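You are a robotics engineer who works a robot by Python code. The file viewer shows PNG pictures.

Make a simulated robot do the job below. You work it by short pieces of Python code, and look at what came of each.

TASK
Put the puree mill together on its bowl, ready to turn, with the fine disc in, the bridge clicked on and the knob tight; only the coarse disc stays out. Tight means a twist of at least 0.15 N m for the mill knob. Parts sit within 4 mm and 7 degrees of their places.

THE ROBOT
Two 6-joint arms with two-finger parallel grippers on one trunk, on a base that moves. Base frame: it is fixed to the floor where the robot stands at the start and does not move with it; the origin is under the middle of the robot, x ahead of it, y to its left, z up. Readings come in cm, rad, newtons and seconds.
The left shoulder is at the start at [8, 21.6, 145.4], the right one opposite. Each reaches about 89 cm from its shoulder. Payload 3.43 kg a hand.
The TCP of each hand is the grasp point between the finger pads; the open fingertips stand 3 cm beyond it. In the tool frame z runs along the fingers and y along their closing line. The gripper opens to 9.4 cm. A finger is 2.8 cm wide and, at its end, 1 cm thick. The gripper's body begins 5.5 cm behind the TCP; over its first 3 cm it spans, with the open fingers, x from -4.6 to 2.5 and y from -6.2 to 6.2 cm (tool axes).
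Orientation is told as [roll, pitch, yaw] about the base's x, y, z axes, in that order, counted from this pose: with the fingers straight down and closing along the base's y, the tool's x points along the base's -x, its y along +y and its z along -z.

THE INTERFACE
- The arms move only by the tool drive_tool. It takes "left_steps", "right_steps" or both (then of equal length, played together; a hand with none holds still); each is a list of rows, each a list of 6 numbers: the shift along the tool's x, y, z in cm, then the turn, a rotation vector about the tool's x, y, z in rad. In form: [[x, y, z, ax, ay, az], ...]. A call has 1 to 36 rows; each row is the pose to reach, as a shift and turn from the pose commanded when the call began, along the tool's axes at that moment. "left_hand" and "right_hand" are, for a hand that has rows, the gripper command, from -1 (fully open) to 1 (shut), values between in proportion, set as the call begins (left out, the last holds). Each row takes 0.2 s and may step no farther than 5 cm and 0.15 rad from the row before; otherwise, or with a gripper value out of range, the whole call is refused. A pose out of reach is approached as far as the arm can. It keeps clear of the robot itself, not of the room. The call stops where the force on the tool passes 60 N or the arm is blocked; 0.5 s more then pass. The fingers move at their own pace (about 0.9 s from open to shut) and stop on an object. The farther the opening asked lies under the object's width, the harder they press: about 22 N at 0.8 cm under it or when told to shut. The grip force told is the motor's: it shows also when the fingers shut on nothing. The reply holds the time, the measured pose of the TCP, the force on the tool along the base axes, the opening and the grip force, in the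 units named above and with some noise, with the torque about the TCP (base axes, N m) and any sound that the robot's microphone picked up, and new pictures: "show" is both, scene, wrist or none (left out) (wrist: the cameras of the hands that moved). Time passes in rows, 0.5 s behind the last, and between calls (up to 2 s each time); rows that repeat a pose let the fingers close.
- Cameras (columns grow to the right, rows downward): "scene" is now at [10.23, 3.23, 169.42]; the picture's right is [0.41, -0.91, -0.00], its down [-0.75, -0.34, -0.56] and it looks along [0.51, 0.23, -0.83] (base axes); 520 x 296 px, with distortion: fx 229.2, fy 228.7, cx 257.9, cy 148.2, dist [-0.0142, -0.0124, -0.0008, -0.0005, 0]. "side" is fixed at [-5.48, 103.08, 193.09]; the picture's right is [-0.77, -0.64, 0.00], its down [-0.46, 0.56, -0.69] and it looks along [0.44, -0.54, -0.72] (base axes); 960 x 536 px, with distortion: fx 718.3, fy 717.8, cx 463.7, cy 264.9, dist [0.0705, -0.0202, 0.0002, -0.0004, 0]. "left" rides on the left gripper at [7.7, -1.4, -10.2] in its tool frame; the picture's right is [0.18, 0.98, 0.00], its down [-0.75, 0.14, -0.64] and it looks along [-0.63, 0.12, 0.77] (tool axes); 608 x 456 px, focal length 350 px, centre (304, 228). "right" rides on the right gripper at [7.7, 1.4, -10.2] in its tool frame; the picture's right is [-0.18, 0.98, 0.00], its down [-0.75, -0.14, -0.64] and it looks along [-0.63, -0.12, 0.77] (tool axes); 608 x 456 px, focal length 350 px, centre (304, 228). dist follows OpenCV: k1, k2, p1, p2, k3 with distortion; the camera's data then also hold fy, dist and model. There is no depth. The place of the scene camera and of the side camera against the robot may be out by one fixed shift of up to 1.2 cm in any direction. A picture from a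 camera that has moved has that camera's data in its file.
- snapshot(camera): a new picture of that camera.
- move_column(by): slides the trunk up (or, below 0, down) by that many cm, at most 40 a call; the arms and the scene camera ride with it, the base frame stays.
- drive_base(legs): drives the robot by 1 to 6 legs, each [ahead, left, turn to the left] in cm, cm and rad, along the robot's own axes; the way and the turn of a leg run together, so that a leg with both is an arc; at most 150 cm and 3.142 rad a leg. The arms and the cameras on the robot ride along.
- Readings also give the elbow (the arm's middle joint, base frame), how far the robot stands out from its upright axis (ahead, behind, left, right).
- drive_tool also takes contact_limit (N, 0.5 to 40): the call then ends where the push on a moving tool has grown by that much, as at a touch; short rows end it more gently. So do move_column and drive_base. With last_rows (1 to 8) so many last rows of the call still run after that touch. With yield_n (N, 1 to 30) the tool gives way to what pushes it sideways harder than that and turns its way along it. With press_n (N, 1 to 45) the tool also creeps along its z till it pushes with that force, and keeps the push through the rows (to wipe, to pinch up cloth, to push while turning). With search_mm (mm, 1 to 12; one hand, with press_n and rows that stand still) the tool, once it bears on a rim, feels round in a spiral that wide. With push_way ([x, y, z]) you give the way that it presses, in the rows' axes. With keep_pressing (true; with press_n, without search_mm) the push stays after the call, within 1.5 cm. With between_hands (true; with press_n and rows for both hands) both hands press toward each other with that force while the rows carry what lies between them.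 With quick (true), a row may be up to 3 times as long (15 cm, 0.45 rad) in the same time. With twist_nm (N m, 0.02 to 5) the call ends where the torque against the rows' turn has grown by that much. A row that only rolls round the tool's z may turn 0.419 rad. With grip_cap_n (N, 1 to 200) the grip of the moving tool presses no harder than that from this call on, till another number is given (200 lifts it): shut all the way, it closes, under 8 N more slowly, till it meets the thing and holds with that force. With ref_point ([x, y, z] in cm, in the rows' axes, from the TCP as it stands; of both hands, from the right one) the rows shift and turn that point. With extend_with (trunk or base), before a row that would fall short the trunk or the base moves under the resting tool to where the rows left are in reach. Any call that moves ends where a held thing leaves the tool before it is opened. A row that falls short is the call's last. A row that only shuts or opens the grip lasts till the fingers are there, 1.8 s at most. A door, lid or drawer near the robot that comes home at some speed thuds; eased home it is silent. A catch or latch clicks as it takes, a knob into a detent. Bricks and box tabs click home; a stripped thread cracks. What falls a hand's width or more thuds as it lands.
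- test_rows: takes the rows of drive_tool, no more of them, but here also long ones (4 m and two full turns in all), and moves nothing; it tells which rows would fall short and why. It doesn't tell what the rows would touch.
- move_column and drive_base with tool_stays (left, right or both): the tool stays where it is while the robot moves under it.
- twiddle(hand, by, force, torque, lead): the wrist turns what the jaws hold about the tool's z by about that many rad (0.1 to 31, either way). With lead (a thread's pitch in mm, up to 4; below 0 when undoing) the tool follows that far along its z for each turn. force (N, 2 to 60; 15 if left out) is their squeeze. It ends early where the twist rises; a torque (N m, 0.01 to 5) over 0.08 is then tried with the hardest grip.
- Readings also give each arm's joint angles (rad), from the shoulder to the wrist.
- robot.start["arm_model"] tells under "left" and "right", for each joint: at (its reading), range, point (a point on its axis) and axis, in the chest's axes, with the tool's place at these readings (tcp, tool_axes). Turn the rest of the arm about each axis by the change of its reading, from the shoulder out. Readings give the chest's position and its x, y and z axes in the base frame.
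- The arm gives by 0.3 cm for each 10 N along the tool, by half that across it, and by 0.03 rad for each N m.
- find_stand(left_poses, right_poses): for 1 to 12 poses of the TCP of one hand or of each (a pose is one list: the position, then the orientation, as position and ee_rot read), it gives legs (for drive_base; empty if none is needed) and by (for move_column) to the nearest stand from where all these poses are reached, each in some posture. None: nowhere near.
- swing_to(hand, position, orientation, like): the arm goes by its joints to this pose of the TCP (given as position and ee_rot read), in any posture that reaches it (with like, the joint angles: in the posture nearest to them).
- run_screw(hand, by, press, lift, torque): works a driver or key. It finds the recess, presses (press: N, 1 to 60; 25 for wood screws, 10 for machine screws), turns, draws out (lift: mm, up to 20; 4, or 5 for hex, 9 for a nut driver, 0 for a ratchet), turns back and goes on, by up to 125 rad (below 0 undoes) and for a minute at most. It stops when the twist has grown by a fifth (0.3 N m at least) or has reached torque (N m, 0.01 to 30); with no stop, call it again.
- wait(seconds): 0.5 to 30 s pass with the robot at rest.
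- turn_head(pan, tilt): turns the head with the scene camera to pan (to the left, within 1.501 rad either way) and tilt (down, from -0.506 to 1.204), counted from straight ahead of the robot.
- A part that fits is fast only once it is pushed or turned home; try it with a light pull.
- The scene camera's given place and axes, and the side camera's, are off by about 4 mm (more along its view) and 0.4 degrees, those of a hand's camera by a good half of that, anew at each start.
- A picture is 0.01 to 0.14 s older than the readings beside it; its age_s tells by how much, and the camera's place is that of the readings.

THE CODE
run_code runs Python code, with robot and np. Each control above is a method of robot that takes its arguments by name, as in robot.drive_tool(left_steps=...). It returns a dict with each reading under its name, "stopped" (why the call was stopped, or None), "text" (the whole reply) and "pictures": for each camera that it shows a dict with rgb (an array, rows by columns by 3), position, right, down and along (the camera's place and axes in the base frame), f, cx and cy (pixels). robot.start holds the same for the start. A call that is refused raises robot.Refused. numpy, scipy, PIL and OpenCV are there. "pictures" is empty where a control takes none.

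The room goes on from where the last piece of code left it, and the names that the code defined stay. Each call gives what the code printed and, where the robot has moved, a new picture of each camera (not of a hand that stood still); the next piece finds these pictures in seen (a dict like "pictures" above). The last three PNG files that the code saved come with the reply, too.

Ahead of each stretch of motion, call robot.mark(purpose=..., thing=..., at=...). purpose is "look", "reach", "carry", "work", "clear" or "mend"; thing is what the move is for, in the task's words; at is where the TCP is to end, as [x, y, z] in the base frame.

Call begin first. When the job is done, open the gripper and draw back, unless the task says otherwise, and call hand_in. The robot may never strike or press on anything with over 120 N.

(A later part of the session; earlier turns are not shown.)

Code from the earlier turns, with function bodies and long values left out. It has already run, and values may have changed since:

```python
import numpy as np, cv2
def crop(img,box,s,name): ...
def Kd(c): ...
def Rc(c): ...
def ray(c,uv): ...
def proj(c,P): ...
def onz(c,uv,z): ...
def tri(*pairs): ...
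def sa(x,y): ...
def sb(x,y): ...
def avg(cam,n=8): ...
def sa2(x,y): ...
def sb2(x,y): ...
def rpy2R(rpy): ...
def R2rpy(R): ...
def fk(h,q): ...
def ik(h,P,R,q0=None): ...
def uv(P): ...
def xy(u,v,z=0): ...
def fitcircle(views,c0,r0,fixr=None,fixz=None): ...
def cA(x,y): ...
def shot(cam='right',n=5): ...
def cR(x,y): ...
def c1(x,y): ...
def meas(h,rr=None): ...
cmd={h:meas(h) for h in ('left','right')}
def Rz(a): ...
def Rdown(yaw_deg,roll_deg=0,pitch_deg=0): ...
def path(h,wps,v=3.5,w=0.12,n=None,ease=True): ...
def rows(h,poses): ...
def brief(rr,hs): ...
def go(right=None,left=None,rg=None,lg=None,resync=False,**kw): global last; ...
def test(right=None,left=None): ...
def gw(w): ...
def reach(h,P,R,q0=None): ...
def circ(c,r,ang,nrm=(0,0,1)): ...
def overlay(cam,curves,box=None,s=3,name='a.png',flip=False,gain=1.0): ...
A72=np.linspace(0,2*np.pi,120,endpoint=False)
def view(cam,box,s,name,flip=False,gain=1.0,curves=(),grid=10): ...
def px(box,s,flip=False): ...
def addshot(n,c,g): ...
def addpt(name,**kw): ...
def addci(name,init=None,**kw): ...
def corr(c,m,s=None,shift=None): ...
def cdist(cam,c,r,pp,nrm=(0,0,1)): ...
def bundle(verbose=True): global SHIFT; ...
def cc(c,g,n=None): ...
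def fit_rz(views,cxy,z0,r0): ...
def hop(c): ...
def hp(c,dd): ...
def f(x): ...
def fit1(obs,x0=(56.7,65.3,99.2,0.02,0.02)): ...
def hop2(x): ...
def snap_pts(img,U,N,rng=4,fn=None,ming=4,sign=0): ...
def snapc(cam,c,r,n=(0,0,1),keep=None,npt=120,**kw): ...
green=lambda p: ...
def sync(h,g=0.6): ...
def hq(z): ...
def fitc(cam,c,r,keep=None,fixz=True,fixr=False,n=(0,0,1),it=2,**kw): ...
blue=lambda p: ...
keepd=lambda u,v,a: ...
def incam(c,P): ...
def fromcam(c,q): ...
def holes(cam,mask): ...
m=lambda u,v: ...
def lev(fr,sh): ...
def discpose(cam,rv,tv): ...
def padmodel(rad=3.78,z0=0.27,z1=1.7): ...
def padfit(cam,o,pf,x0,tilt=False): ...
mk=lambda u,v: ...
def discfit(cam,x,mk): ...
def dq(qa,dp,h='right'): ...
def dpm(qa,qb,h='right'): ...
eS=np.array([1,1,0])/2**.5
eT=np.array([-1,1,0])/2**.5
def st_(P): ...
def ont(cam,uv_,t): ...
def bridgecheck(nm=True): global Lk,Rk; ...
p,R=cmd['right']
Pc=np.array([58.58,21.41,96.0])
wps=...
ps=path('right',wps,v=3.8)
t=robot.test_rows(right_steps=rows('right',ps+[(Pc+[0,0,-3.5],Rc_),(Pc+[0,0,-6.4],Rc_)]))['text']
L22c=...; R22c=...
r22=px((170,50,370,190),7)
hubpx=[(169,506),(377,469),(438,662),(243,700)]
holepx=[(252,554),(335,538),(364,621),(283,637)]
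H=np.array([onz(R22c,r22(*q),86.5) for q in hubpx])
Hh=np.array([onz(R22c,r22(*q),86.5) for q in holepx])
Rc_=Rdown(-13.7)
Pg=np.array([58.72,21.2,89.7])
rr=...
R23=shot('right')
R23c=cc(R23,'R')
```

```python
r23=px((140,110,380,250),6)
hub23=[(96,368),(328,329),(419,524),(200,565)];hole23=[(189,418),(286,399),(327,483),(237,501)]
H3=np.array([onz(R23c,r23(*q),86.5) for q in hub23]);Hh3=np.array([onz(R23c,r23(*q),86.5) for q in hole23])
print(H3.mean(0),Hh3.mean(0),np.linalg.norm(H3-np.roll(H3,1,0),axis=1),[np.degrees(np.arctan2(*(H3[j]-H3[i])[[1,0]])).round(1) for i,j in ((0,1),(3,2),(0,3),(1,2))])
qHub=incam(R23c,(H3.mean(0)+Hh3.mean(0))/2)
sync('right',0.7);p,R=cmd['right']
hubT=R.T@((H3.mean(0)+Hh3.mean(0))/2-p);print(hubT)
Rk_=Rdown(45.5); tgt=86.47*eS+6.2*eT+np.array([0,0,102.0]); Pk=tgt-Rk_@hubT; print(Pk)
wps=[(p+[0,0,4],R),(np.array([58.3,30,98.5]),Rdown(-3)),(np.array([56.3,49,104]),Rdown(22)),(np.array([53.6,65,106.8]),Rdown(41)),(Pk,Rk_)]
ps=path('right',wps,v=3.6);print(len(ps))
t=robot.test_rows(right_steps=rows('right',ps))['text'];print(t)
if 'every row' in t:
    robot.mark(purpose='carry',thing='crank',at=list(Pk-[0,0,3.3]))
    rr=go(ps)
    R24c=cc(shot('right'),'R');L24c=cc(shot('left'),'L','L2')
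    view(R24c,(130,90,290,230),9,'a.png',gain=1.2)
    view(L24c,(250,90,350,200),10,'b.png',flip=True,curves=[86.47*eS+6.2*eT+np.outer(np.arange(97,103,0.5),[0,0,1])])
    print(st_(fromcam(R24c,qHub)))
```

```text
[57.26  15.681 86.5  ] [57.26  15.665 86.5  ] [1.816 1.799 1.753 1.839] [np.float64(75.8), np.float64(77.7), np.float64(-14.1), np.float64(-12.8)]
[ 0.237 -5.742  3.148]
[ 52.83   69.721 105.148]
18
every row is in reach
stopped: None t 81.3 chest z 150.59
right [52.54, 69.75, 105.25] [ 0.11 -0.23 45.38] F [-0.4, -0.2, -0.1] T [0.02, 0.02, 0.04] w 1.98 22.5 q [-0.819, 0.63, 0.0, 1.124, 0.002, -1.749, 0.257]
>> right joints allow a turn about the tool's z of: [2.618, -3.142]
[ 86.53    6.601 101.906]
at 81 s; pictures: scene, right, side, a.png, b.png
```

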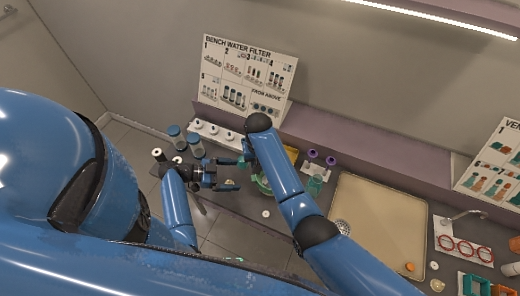

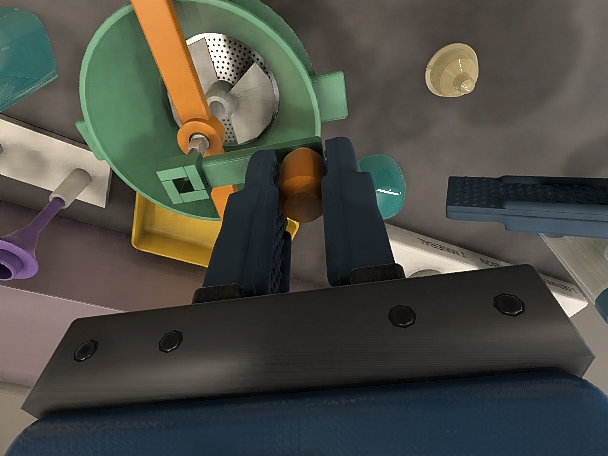

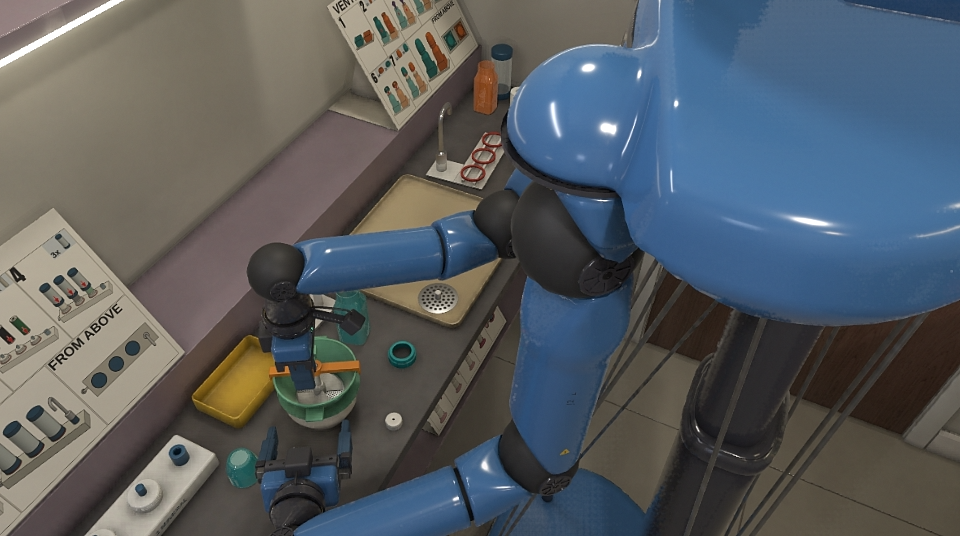

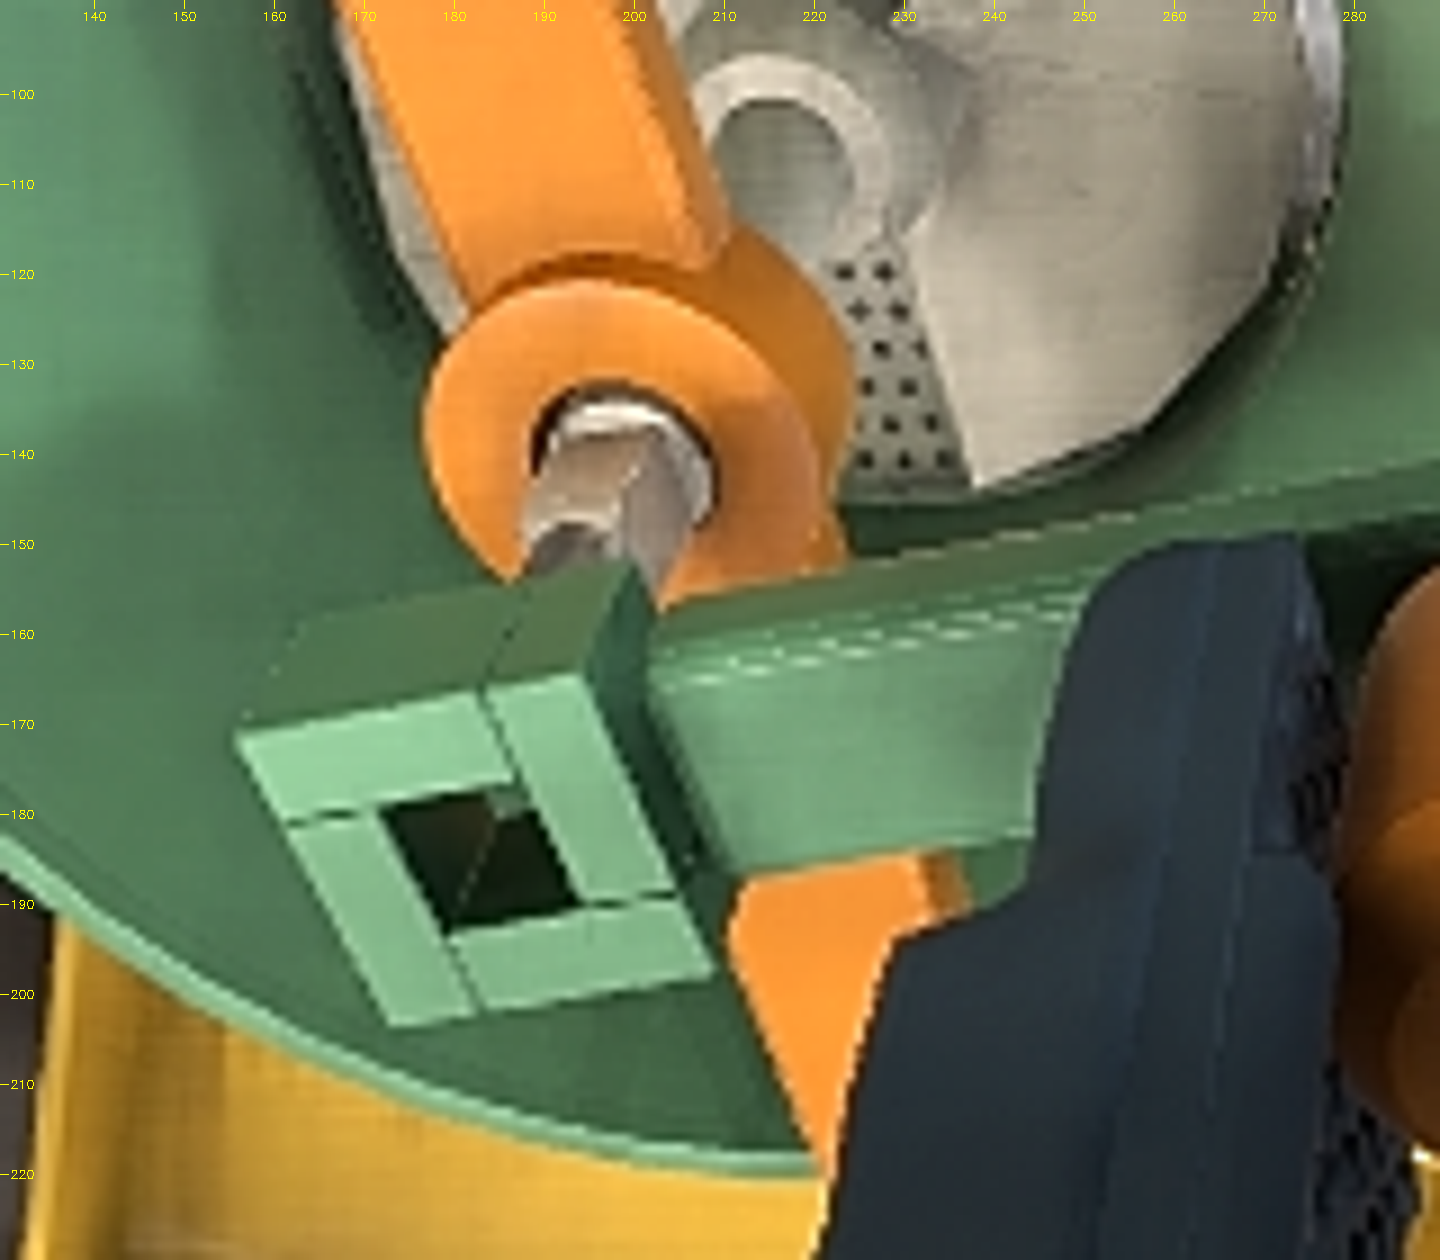

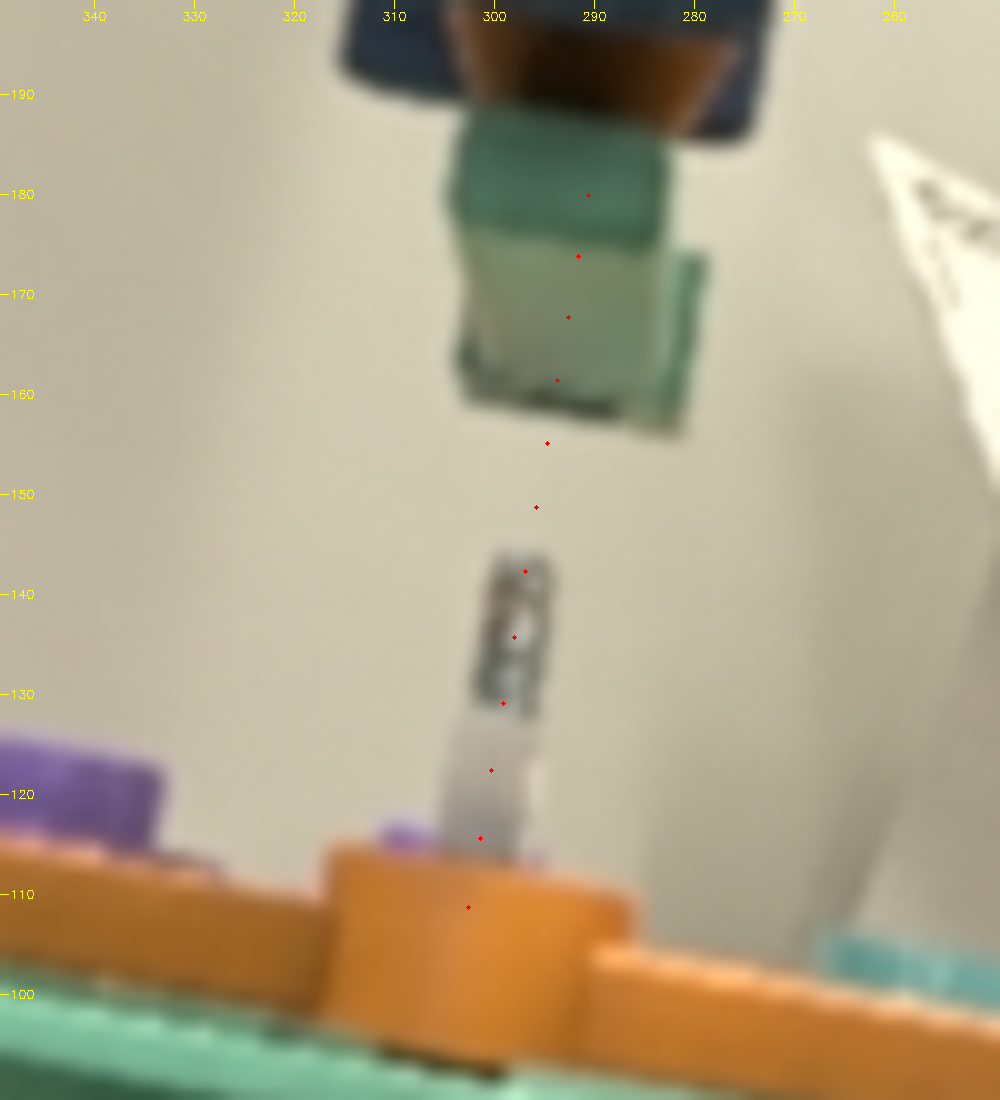

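```python
lb=px((250,90,350,200),10,True); r24=px((130,90,290,230),9)
for n_,q,dt in [('hubfarL',(465,400),-.9),('hubfarR',(685,437),-.9),('hubtopR',(708,255),.9),('stud',(524,555),0),('studfoot',(503,712),0),('bossL',(329,848),0),('bossR',(634,903),0),('tipR',(752,140),1.0+5.7)]: print(n_,ont(L24c,lb(*q),6.25+dt))
hub24=[(234,735),(582,673),(716,973),(388,1027)];hole24=[(375,808),(520,781),(583,904),(446,933)]
zt=fromcam(R24c,qHub)[2]
H4=np.array([onz(R24c,r24(*q),zt) for q in hub24]);print('hub',st_(H4.mean(0)),np.linalg.norm(H4-np.roll(H4,1,0),axis=1),[np.degrees(np.arctan2(*(H4[j]-H4[i])[[1,0]])).round(1) for i,j in ((0,1),(3,2),(0,3),(1,2))])
for dz in (4.6,4.8):
    z=zt-dz; c0=onz(R24c,r24(622,455),z)
    o=fitc(R24c,c0,1.2,lambda u,v,a:(v<150)&((u<186)|((v<126)&(u<208))),rng=2.5,npt=60,fixr=True);print('boss',dz,st_(o[0]),o[1],o[3],len(o[2]))
    o=fitc(R24c,c0,0.57,lambda u,v,a:(v<144),rng=1.5,npt=40,sign=1);print('hole',dz,st_(o[0]),o[1],o[3],len(o[2]))
    print('boss by hand',[ (st_(k[0]),k[1]) for k in [fitcircle([(R24c,[r24(*q) for q in [(423,420),(470,318),(590,280),(700,305),(790,390),(820,490),(450,525),(505,580)]])],c0,1.2,fixz=z)]])
xp=padfit(R24c,{'B0':(977,487),'B1':(1143,428),'B2':(1262,288)},r24,[56.7,65.5,89.7,0.785,0,0]);print(st_(xp[:3]))
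print('square',[st_(onz(R24c,r24(*q),zt-4.85)) for q in [(560,440),(660,428)]],[st_(onz(R24c,r24(*q),zt-3.7)) for q in [(525,522),(618,508)]])
```

```text
hubfarL [ 87.243   5.35  100.852]
hubfarR [ 85.436   5.35  100.854]
hubtopR [ 85.416   7.15  101.98 ]
stud [86.494  6.25  99.614]
studfoot [86.452  6.25  98.43 ]
bossL [87.579  6.25  97.227]
bossR [85.248  6.25  97.241]
tipR [ 85.057  12.95  101.536]
hub [ 86.539   6.597 101.906] [1.795 1.805 1.796 1.816] [np.float64(135.7), np.float64(135.7), np.float64(45.3), np.float64(45.6)]
boss 4.6 [86.609  6.222 97.306] 1.2 0.1519599915762776 25
hole 4.6 [86.627  6.231 97.306] 0.5920994281841504 0.10585708867486097 23
boss by hand [(array([86.596,  6.223, 97.306]), np.float64(1.209416388427812))]
boss 4.8 [86.68   6.133 97.106] 1.2 0.16784221183503276 26
hole 4.8 [86.713  6.15  97.106] 0.5986543930853007 0.10593640512663223 23
boss by hand [(array([86.681,  6.142, 97.106]), np.float64(1.2228358629618836))]
[56.177 65.406 91.391] [47.53  0.    0.  ] 0.15684723048328542
[85.972  6.526 91.391]
square [array([86.468,  5.796, 97.056]), array([86.503,  6.438, 97.056])] [array([86.453,  5.878, 98.206]), array([86.465,  6.456, 98.206])]
at 81 s; pictures: none, as the robot has not moved
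```

```python
p,R=cmd['right']; d=0.15*eS-0.43*eT
rr=go([(p+d*f_+[0,0,-0.8*g_],R) for f_,g_ in ((0.5,0.3),(0.9,0.7),(1,1))])
def crankcheck(dz,qh=None):
    global Rk,Lk
    Rk=cc(shot('right'),'R');Lk=cc(shot('left'),'L','L2')
    hc=fromcam(Rk,qHub); z=hc[2]-dz; c0=np.r_[hc[:2],z]
    o=fitc(Rk,c0,1.2,lambda u,v,a:(v<158)&((u<181)|((v<proj(Rk,c0)[0,1]-10)&(u<203))),rng=5,npt=60,fixr=True,it=3)
    print('hub',st_(hc),'boss',st_(o[0]),o[3],len(o[2]))
    view(Rk,(130,90,290,230),9,'a.png',gain=1.2,curves=[circ(o[0],1.2,A72[::2]),fromcam(Rk,qHub)+ (H4-H4.mean(0))])
    view(Lk,(250,90,350,200),10,'b.png',flip=True,curves=[86.47*eS+6.2*eT+np.outer(np.arange(97,103,0.5),[0,0,1])])
crankcheck(3.95)
```

```text
stopped: None t 82.4 chest z 150.59
right [52.91, 69.42, 104.42] [ 0.11 -0.11 45.38] F [0.2, -1.3, 1.0] T [-0.02, -0.02, -0.01] w 1.98 22.0 q [-0.812, 0.625, 0.0, 1.107, 0.002, -1.728, 0.25]
>> right joints allow a turn about the tool's z of: [2.618, -3.142]
hub [ 86.546   6.148 101.158] boss [86.693  6.132 97.208] 0.10467162335599489 14
at 82 s; pictures: scene, right, side, a.png, b.png
```

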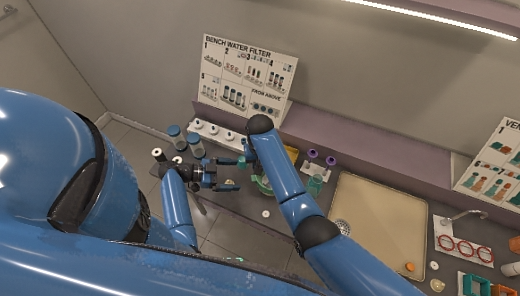

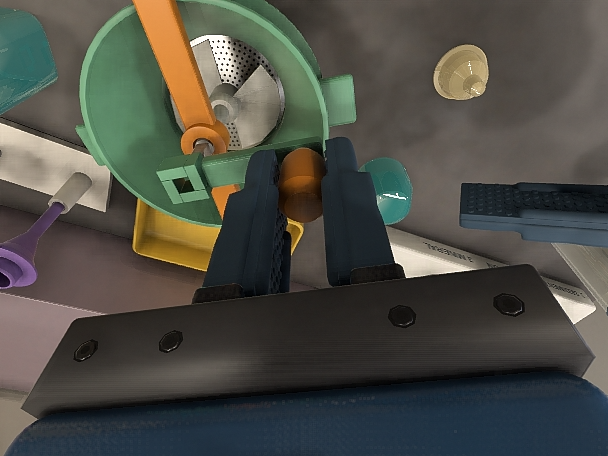

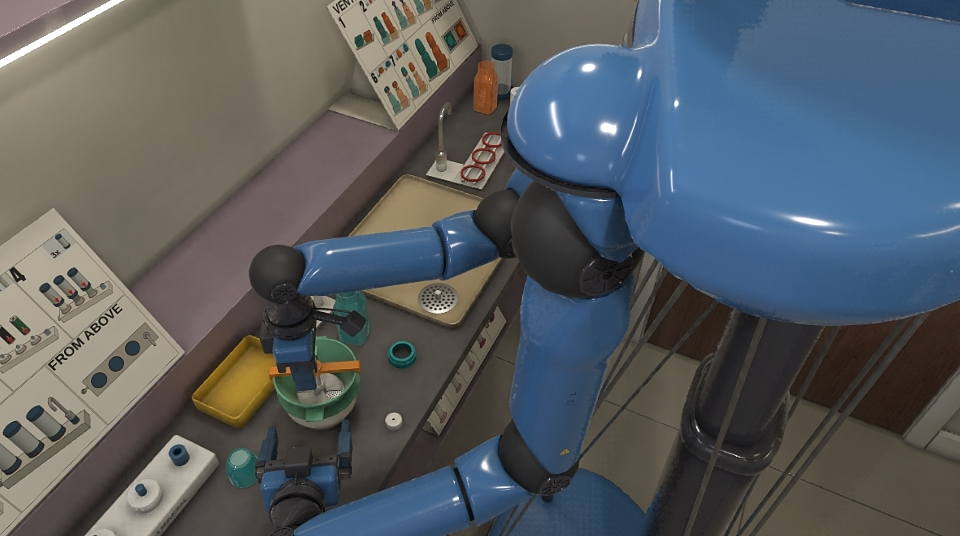

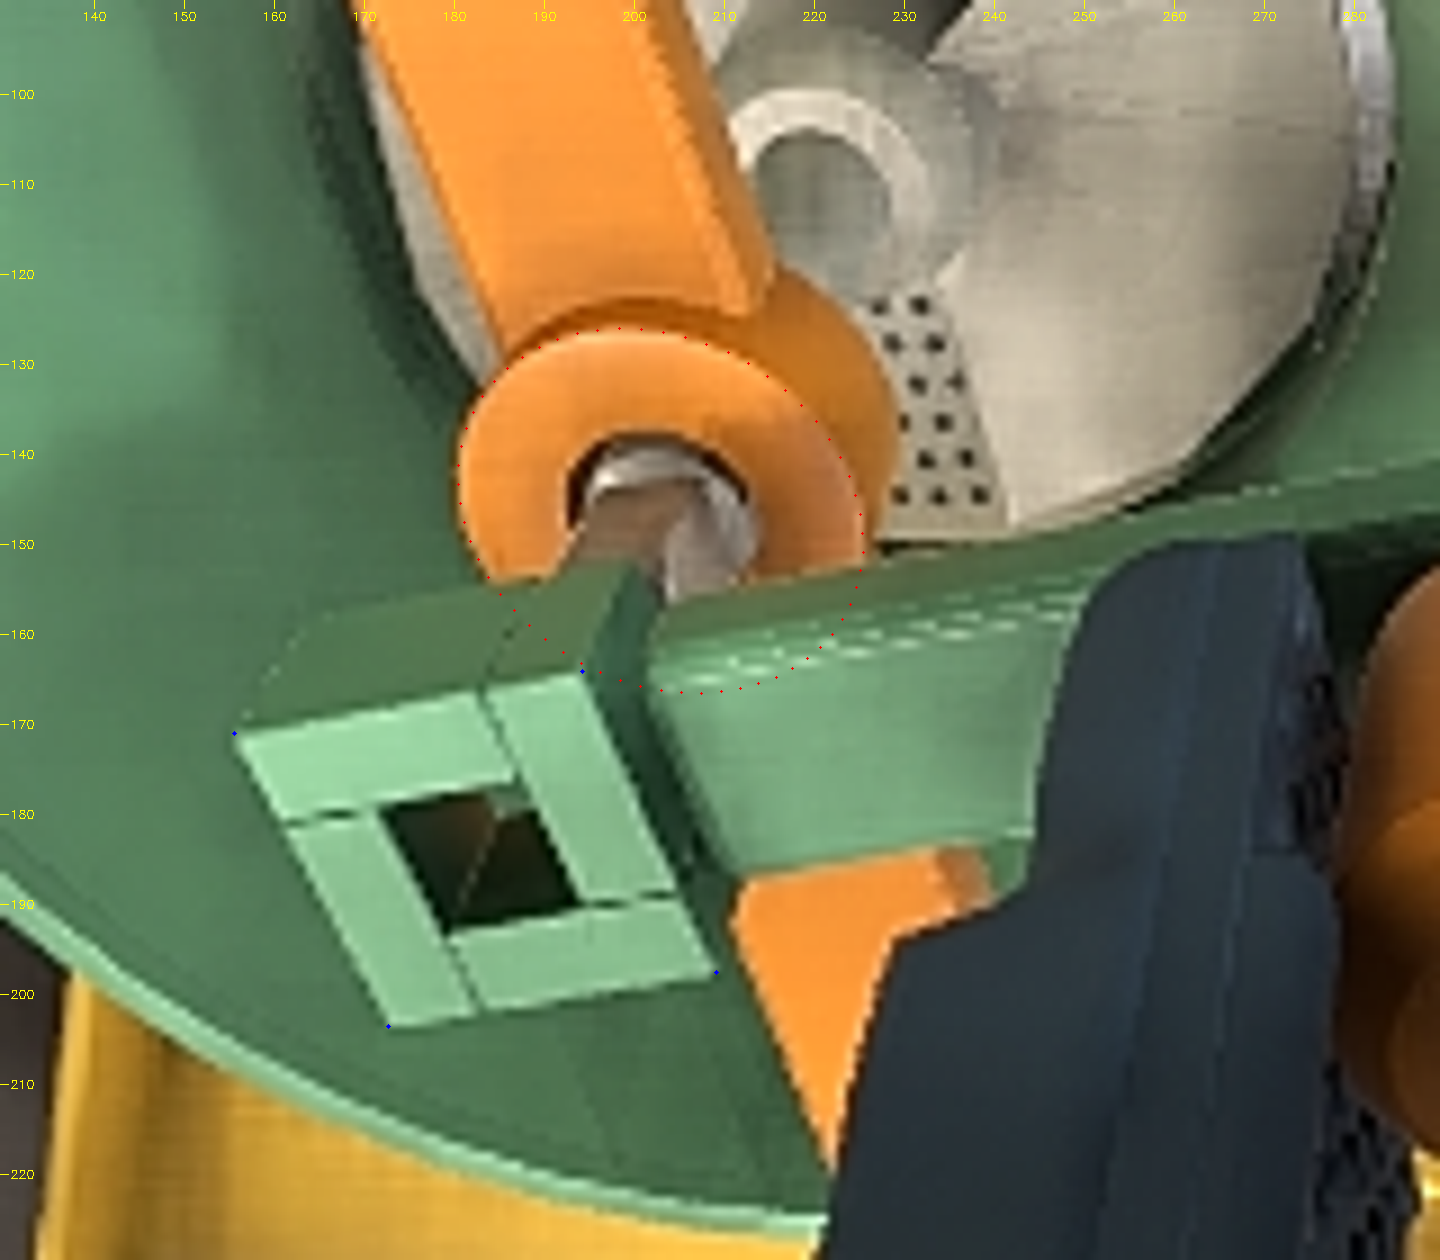

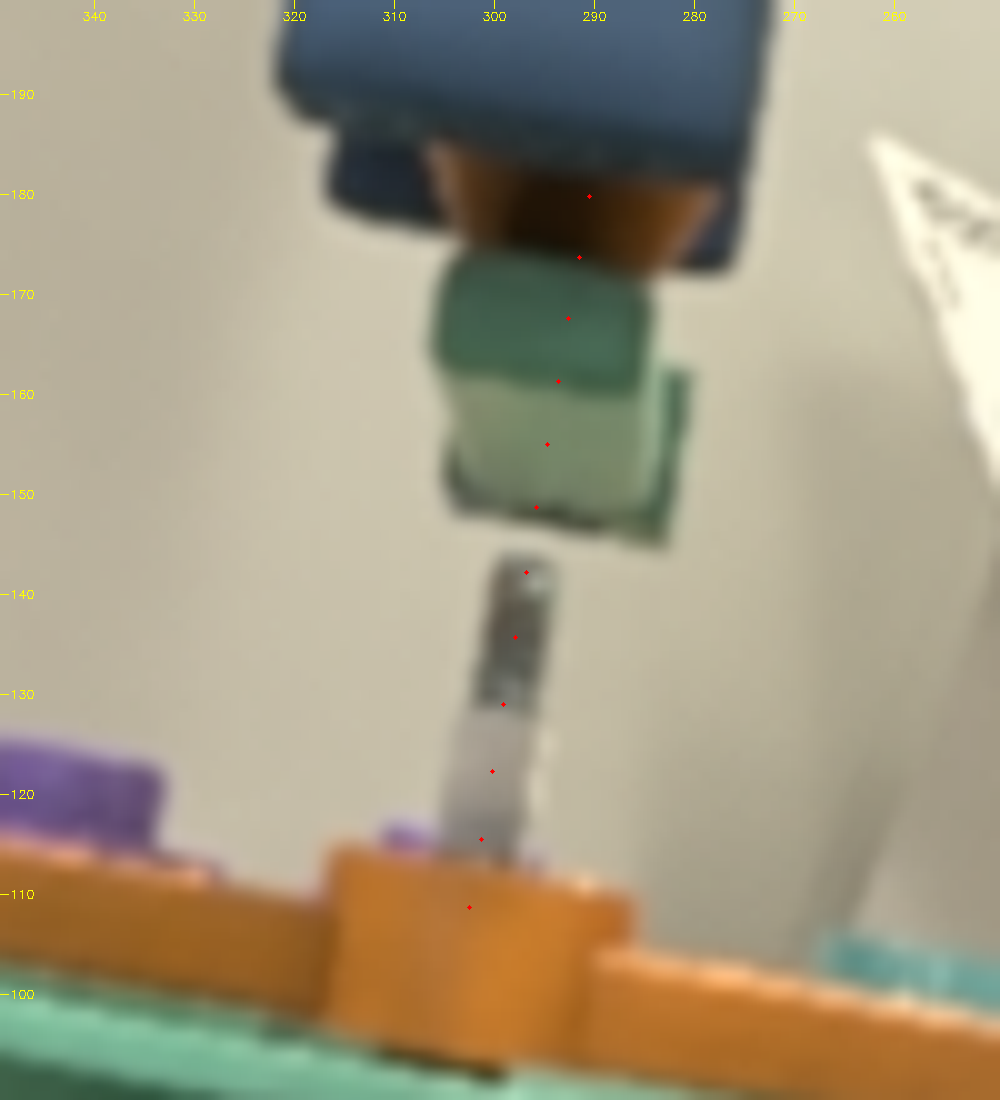

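```python
p,R=cmd['right']; d=0.14*eS
rr=go([(p+d+[0,0,-0.12],R)])
crankcheck(3.8)
```

```text
stopped: None t 82.9 chest z 150.59
right [53.1, 69.46, 104.27] [ 0.11 -0.23 45.38] F [-0.6, 0.9, 0.1] T [-0.03, 0.05, 0.03] w 1.98 22.0 q [-0.81, 0.628, 0.0, 1.096, 0.002, -1.723, 0.248]
>> right joints allow a turn about the tool's z of: [2.618, -3.142]
hub [ 86.566   5.994 101.085] boss [86.57   6.042 97.285] 0.14265227646442674 18
at 83 s; pictures: scene, side, a.png, b.png
```

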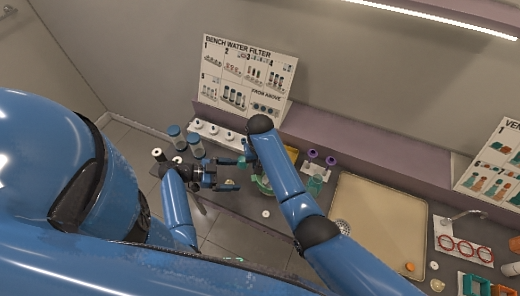

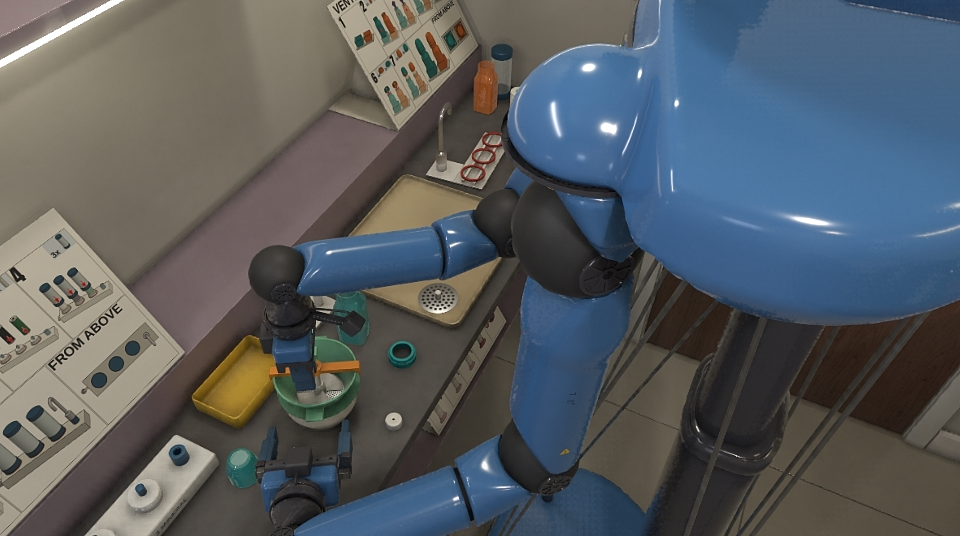

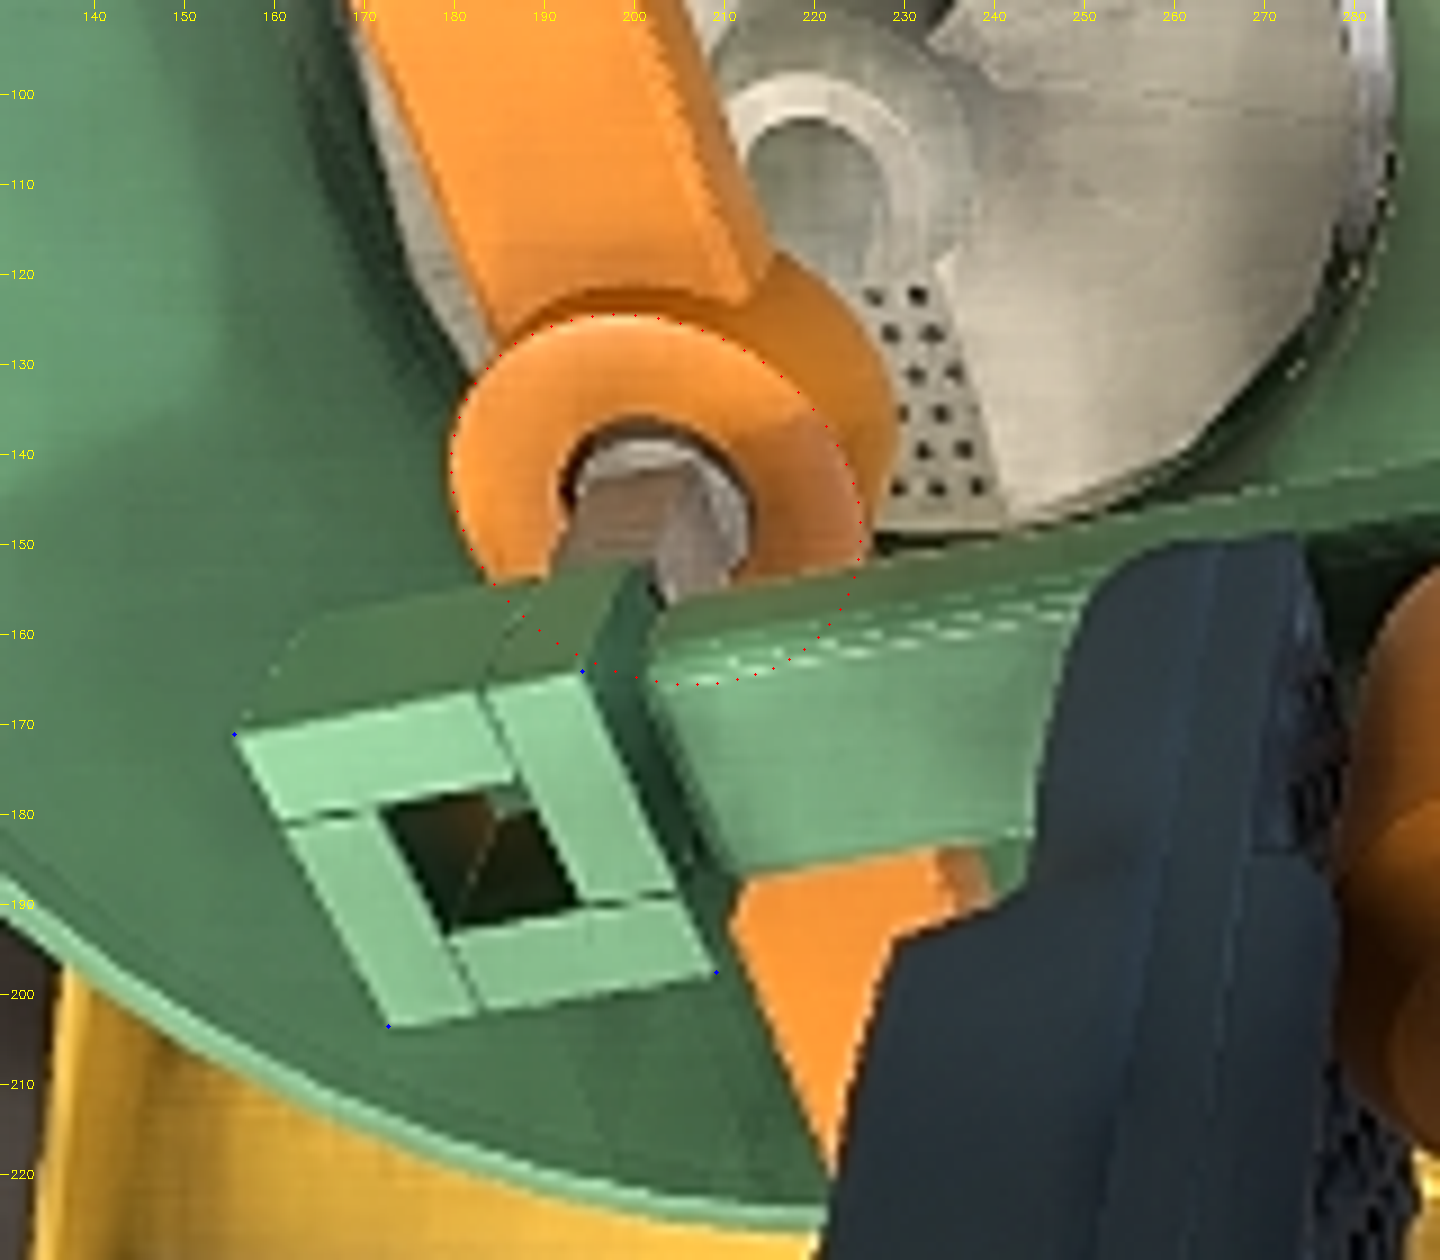

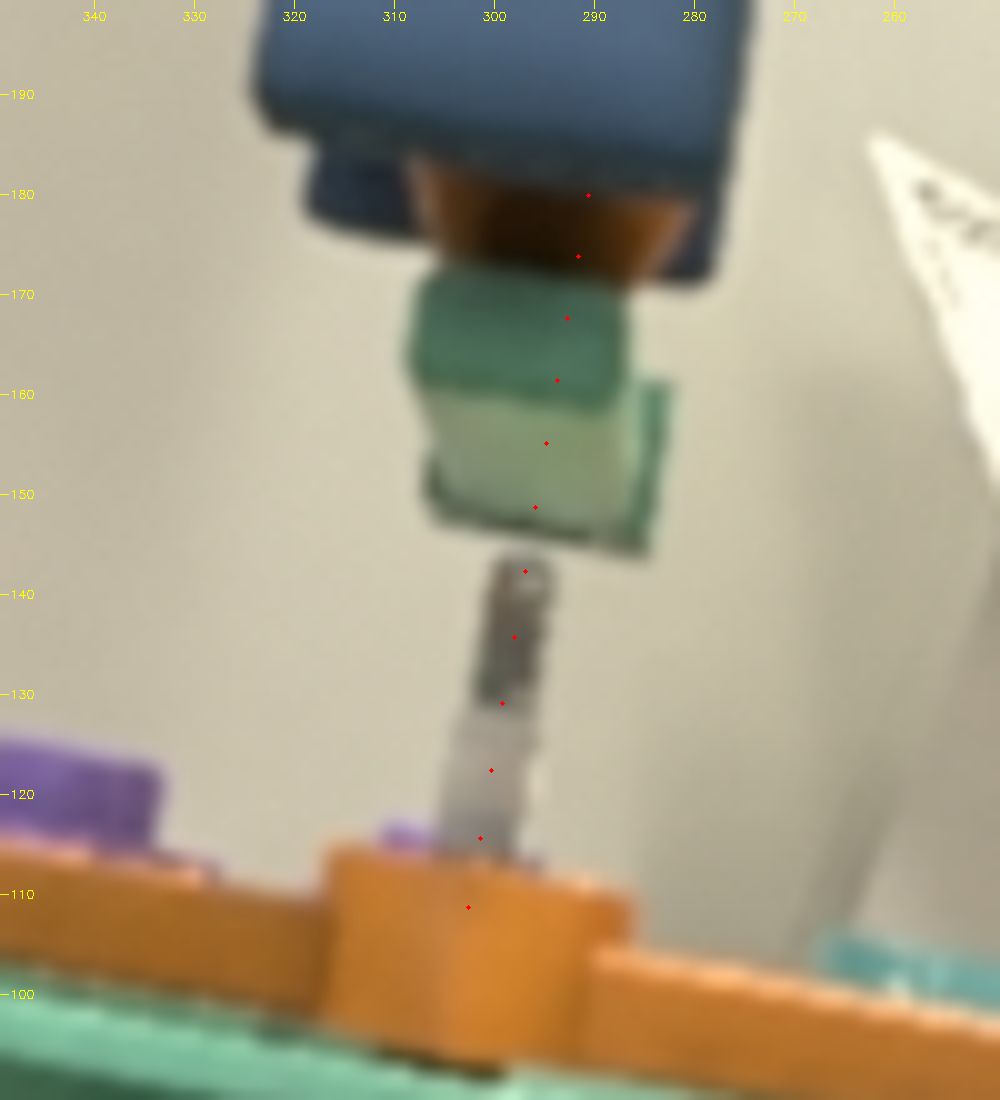

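```python
p,R=cmd['right']; d=0.03*eS+0.04*eT
ps=[(p+d+[0,0,-dz],R) for dz in (0.2,0.4,0.65,0.95,1.2,1.4,1.6,1.8,2.05,2.3,2.5,2.65,2.8,2.9)]
rr=go(ps,contact_limit=3.5)
crankcheck(1.2)
```

```text
stopped: stopped in row 14 (right hand): the force on the tool changed by as much as was asked; the commanded pose now lies on the row's line, as far along as the tool got t 86.3 chest z 150.59
right [53.1, 69.6, 101.72] [ 0.06 -0.11 45.38] F [-0.7, -0.5, 0.9] T [-0.06, -0.07, -0.04] w 1.97 22.3 q [-0.813, 0.637, 0.0, 1.004, 0.0, -1.639, 0.251]
>> right joints allow a turn about the tool's z of: [2.618, -3.142]
>> stopped in row 14 (right hand): the force on the tool changed by as much as was asked; the commanded pose now lies on the row's line, as far along as the tool got
hub [86.713  6.171 98.578] boss [86.609  6.092 97.378] 0.8599743092278351 18
at 86 s; pictures: scene, right, side, a.png, b.png
```

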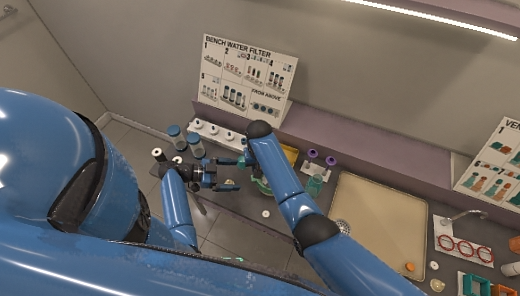

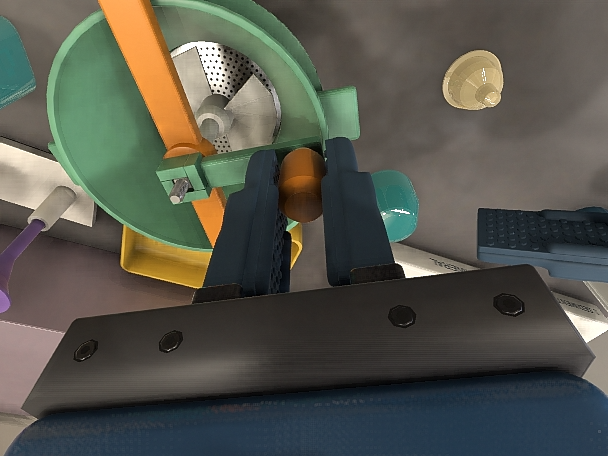

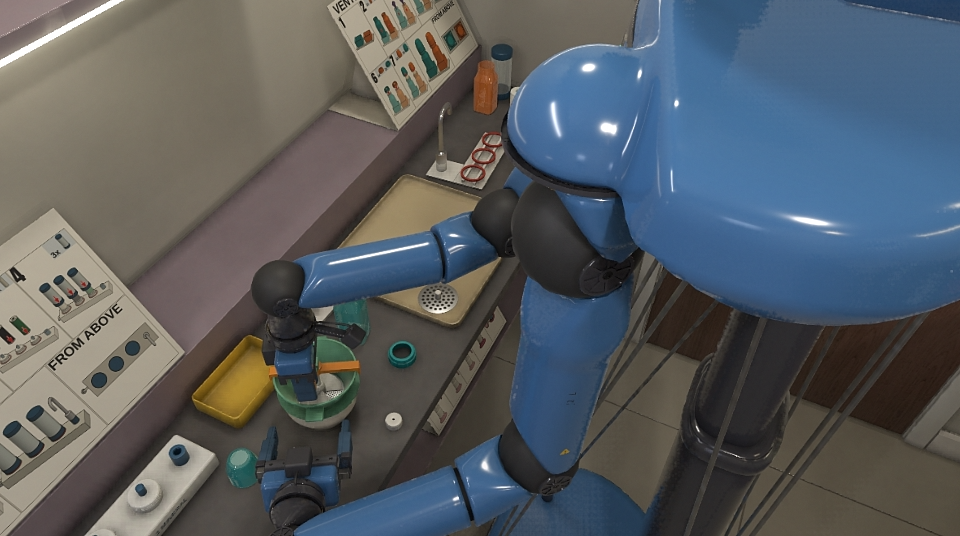

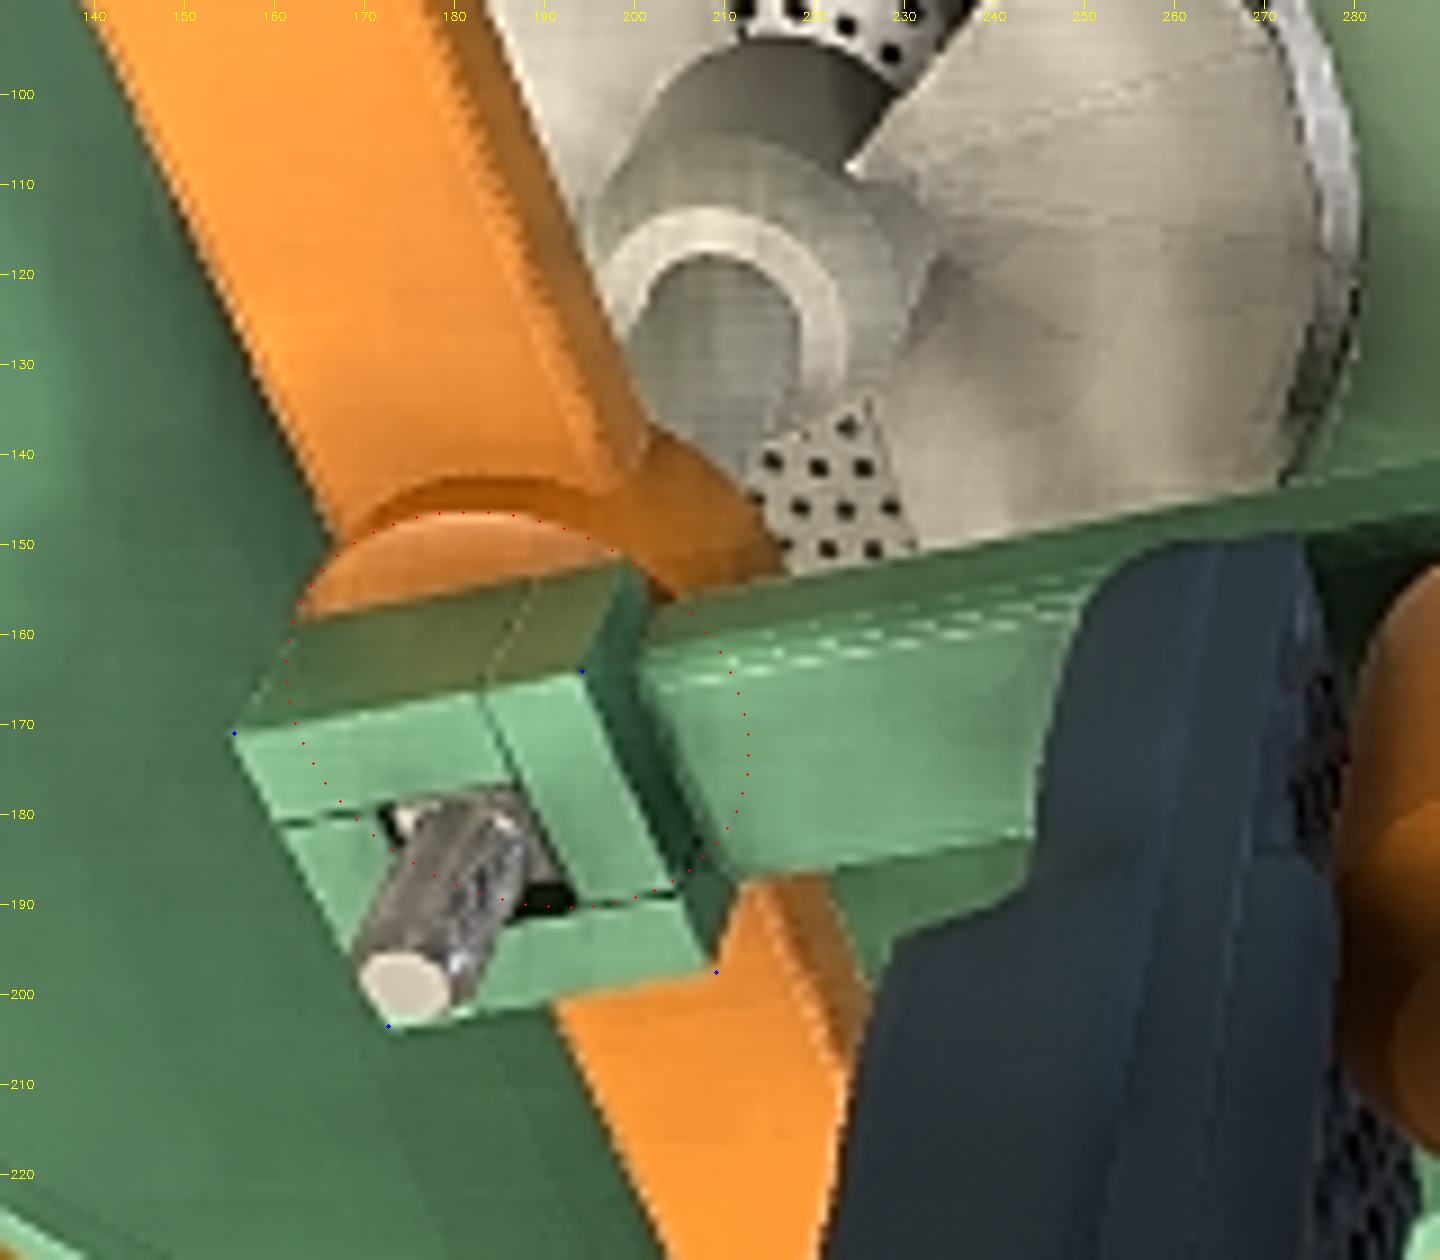

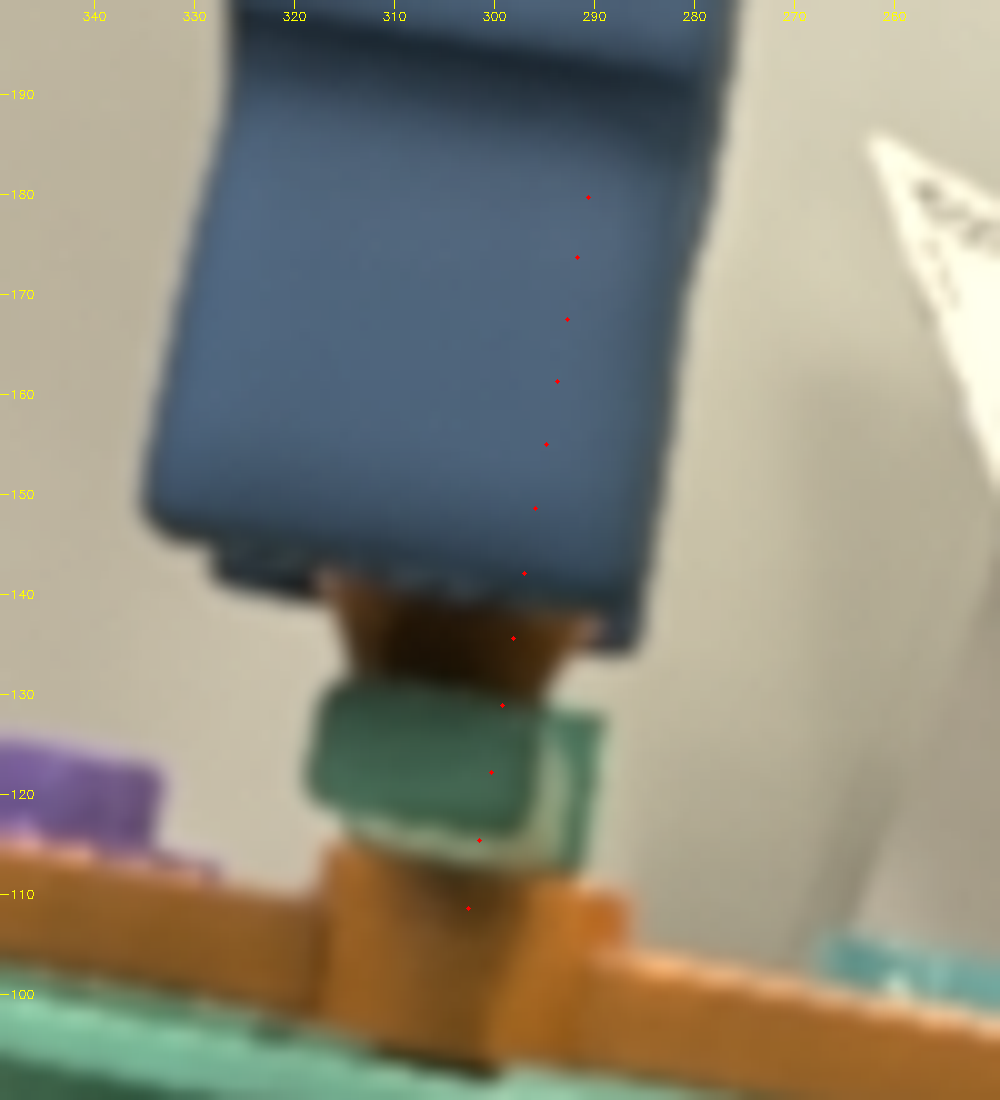

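```python
view(R23c,(10,200,170,330),8,'a.png',gain=1.3)
r22k=px((110,170,190,245),10)
for z in (86.9,87.15,87.4):
    k=fitcircle([(R22c,[r22k(*q) for q in [(176,400),(215,345),(300,328),(410,350),(500,420),(532,500),(505,570),(400,598),(260,560),(195,480)]])],[60.3,8.7,z],1.1,fixz=z);print(z,k,uv(k[0]))
print([uv(onz(R23c,q,86.6)).round(2) for q in [(100,197),(60,233),(150,150)]],[uv(onz(R22c,q,86.6)).round(2) for q in [(100,180),(150,137),(200,93)]])
```

```text
86.9 (array([60.495,  8.293, 86.9  ]), np.float64(1.196472255452088), np.float64(0.022731764820493924)) [60.789 -5.747 86.9  ]
87.15 (array([60.377,  8.502, 87.15 ]), np.float64(1.1809252361574376), np.float64(0.022436387144436236)) [60.723 -5.517 87.15 ]
87.4 (array([60.26 ,  8.712, 87.4  ]), np.float64(1.1653782162140165), np.float64(0.022141009468377076)) [60.656 -5.286 87.4  ]
[array([57.38, -1.32, 86.6 ]), array([57.38, -4.92, 86.6 ]), array([57.33,  2.51, 86.6 ])] [array([57.25, -5.92, 86.6 ]), array([57.31, -0.84, 86.6 ]), array([57.32,  3.49, 86.6 ])]
at 86 s; pictures: a.png
```

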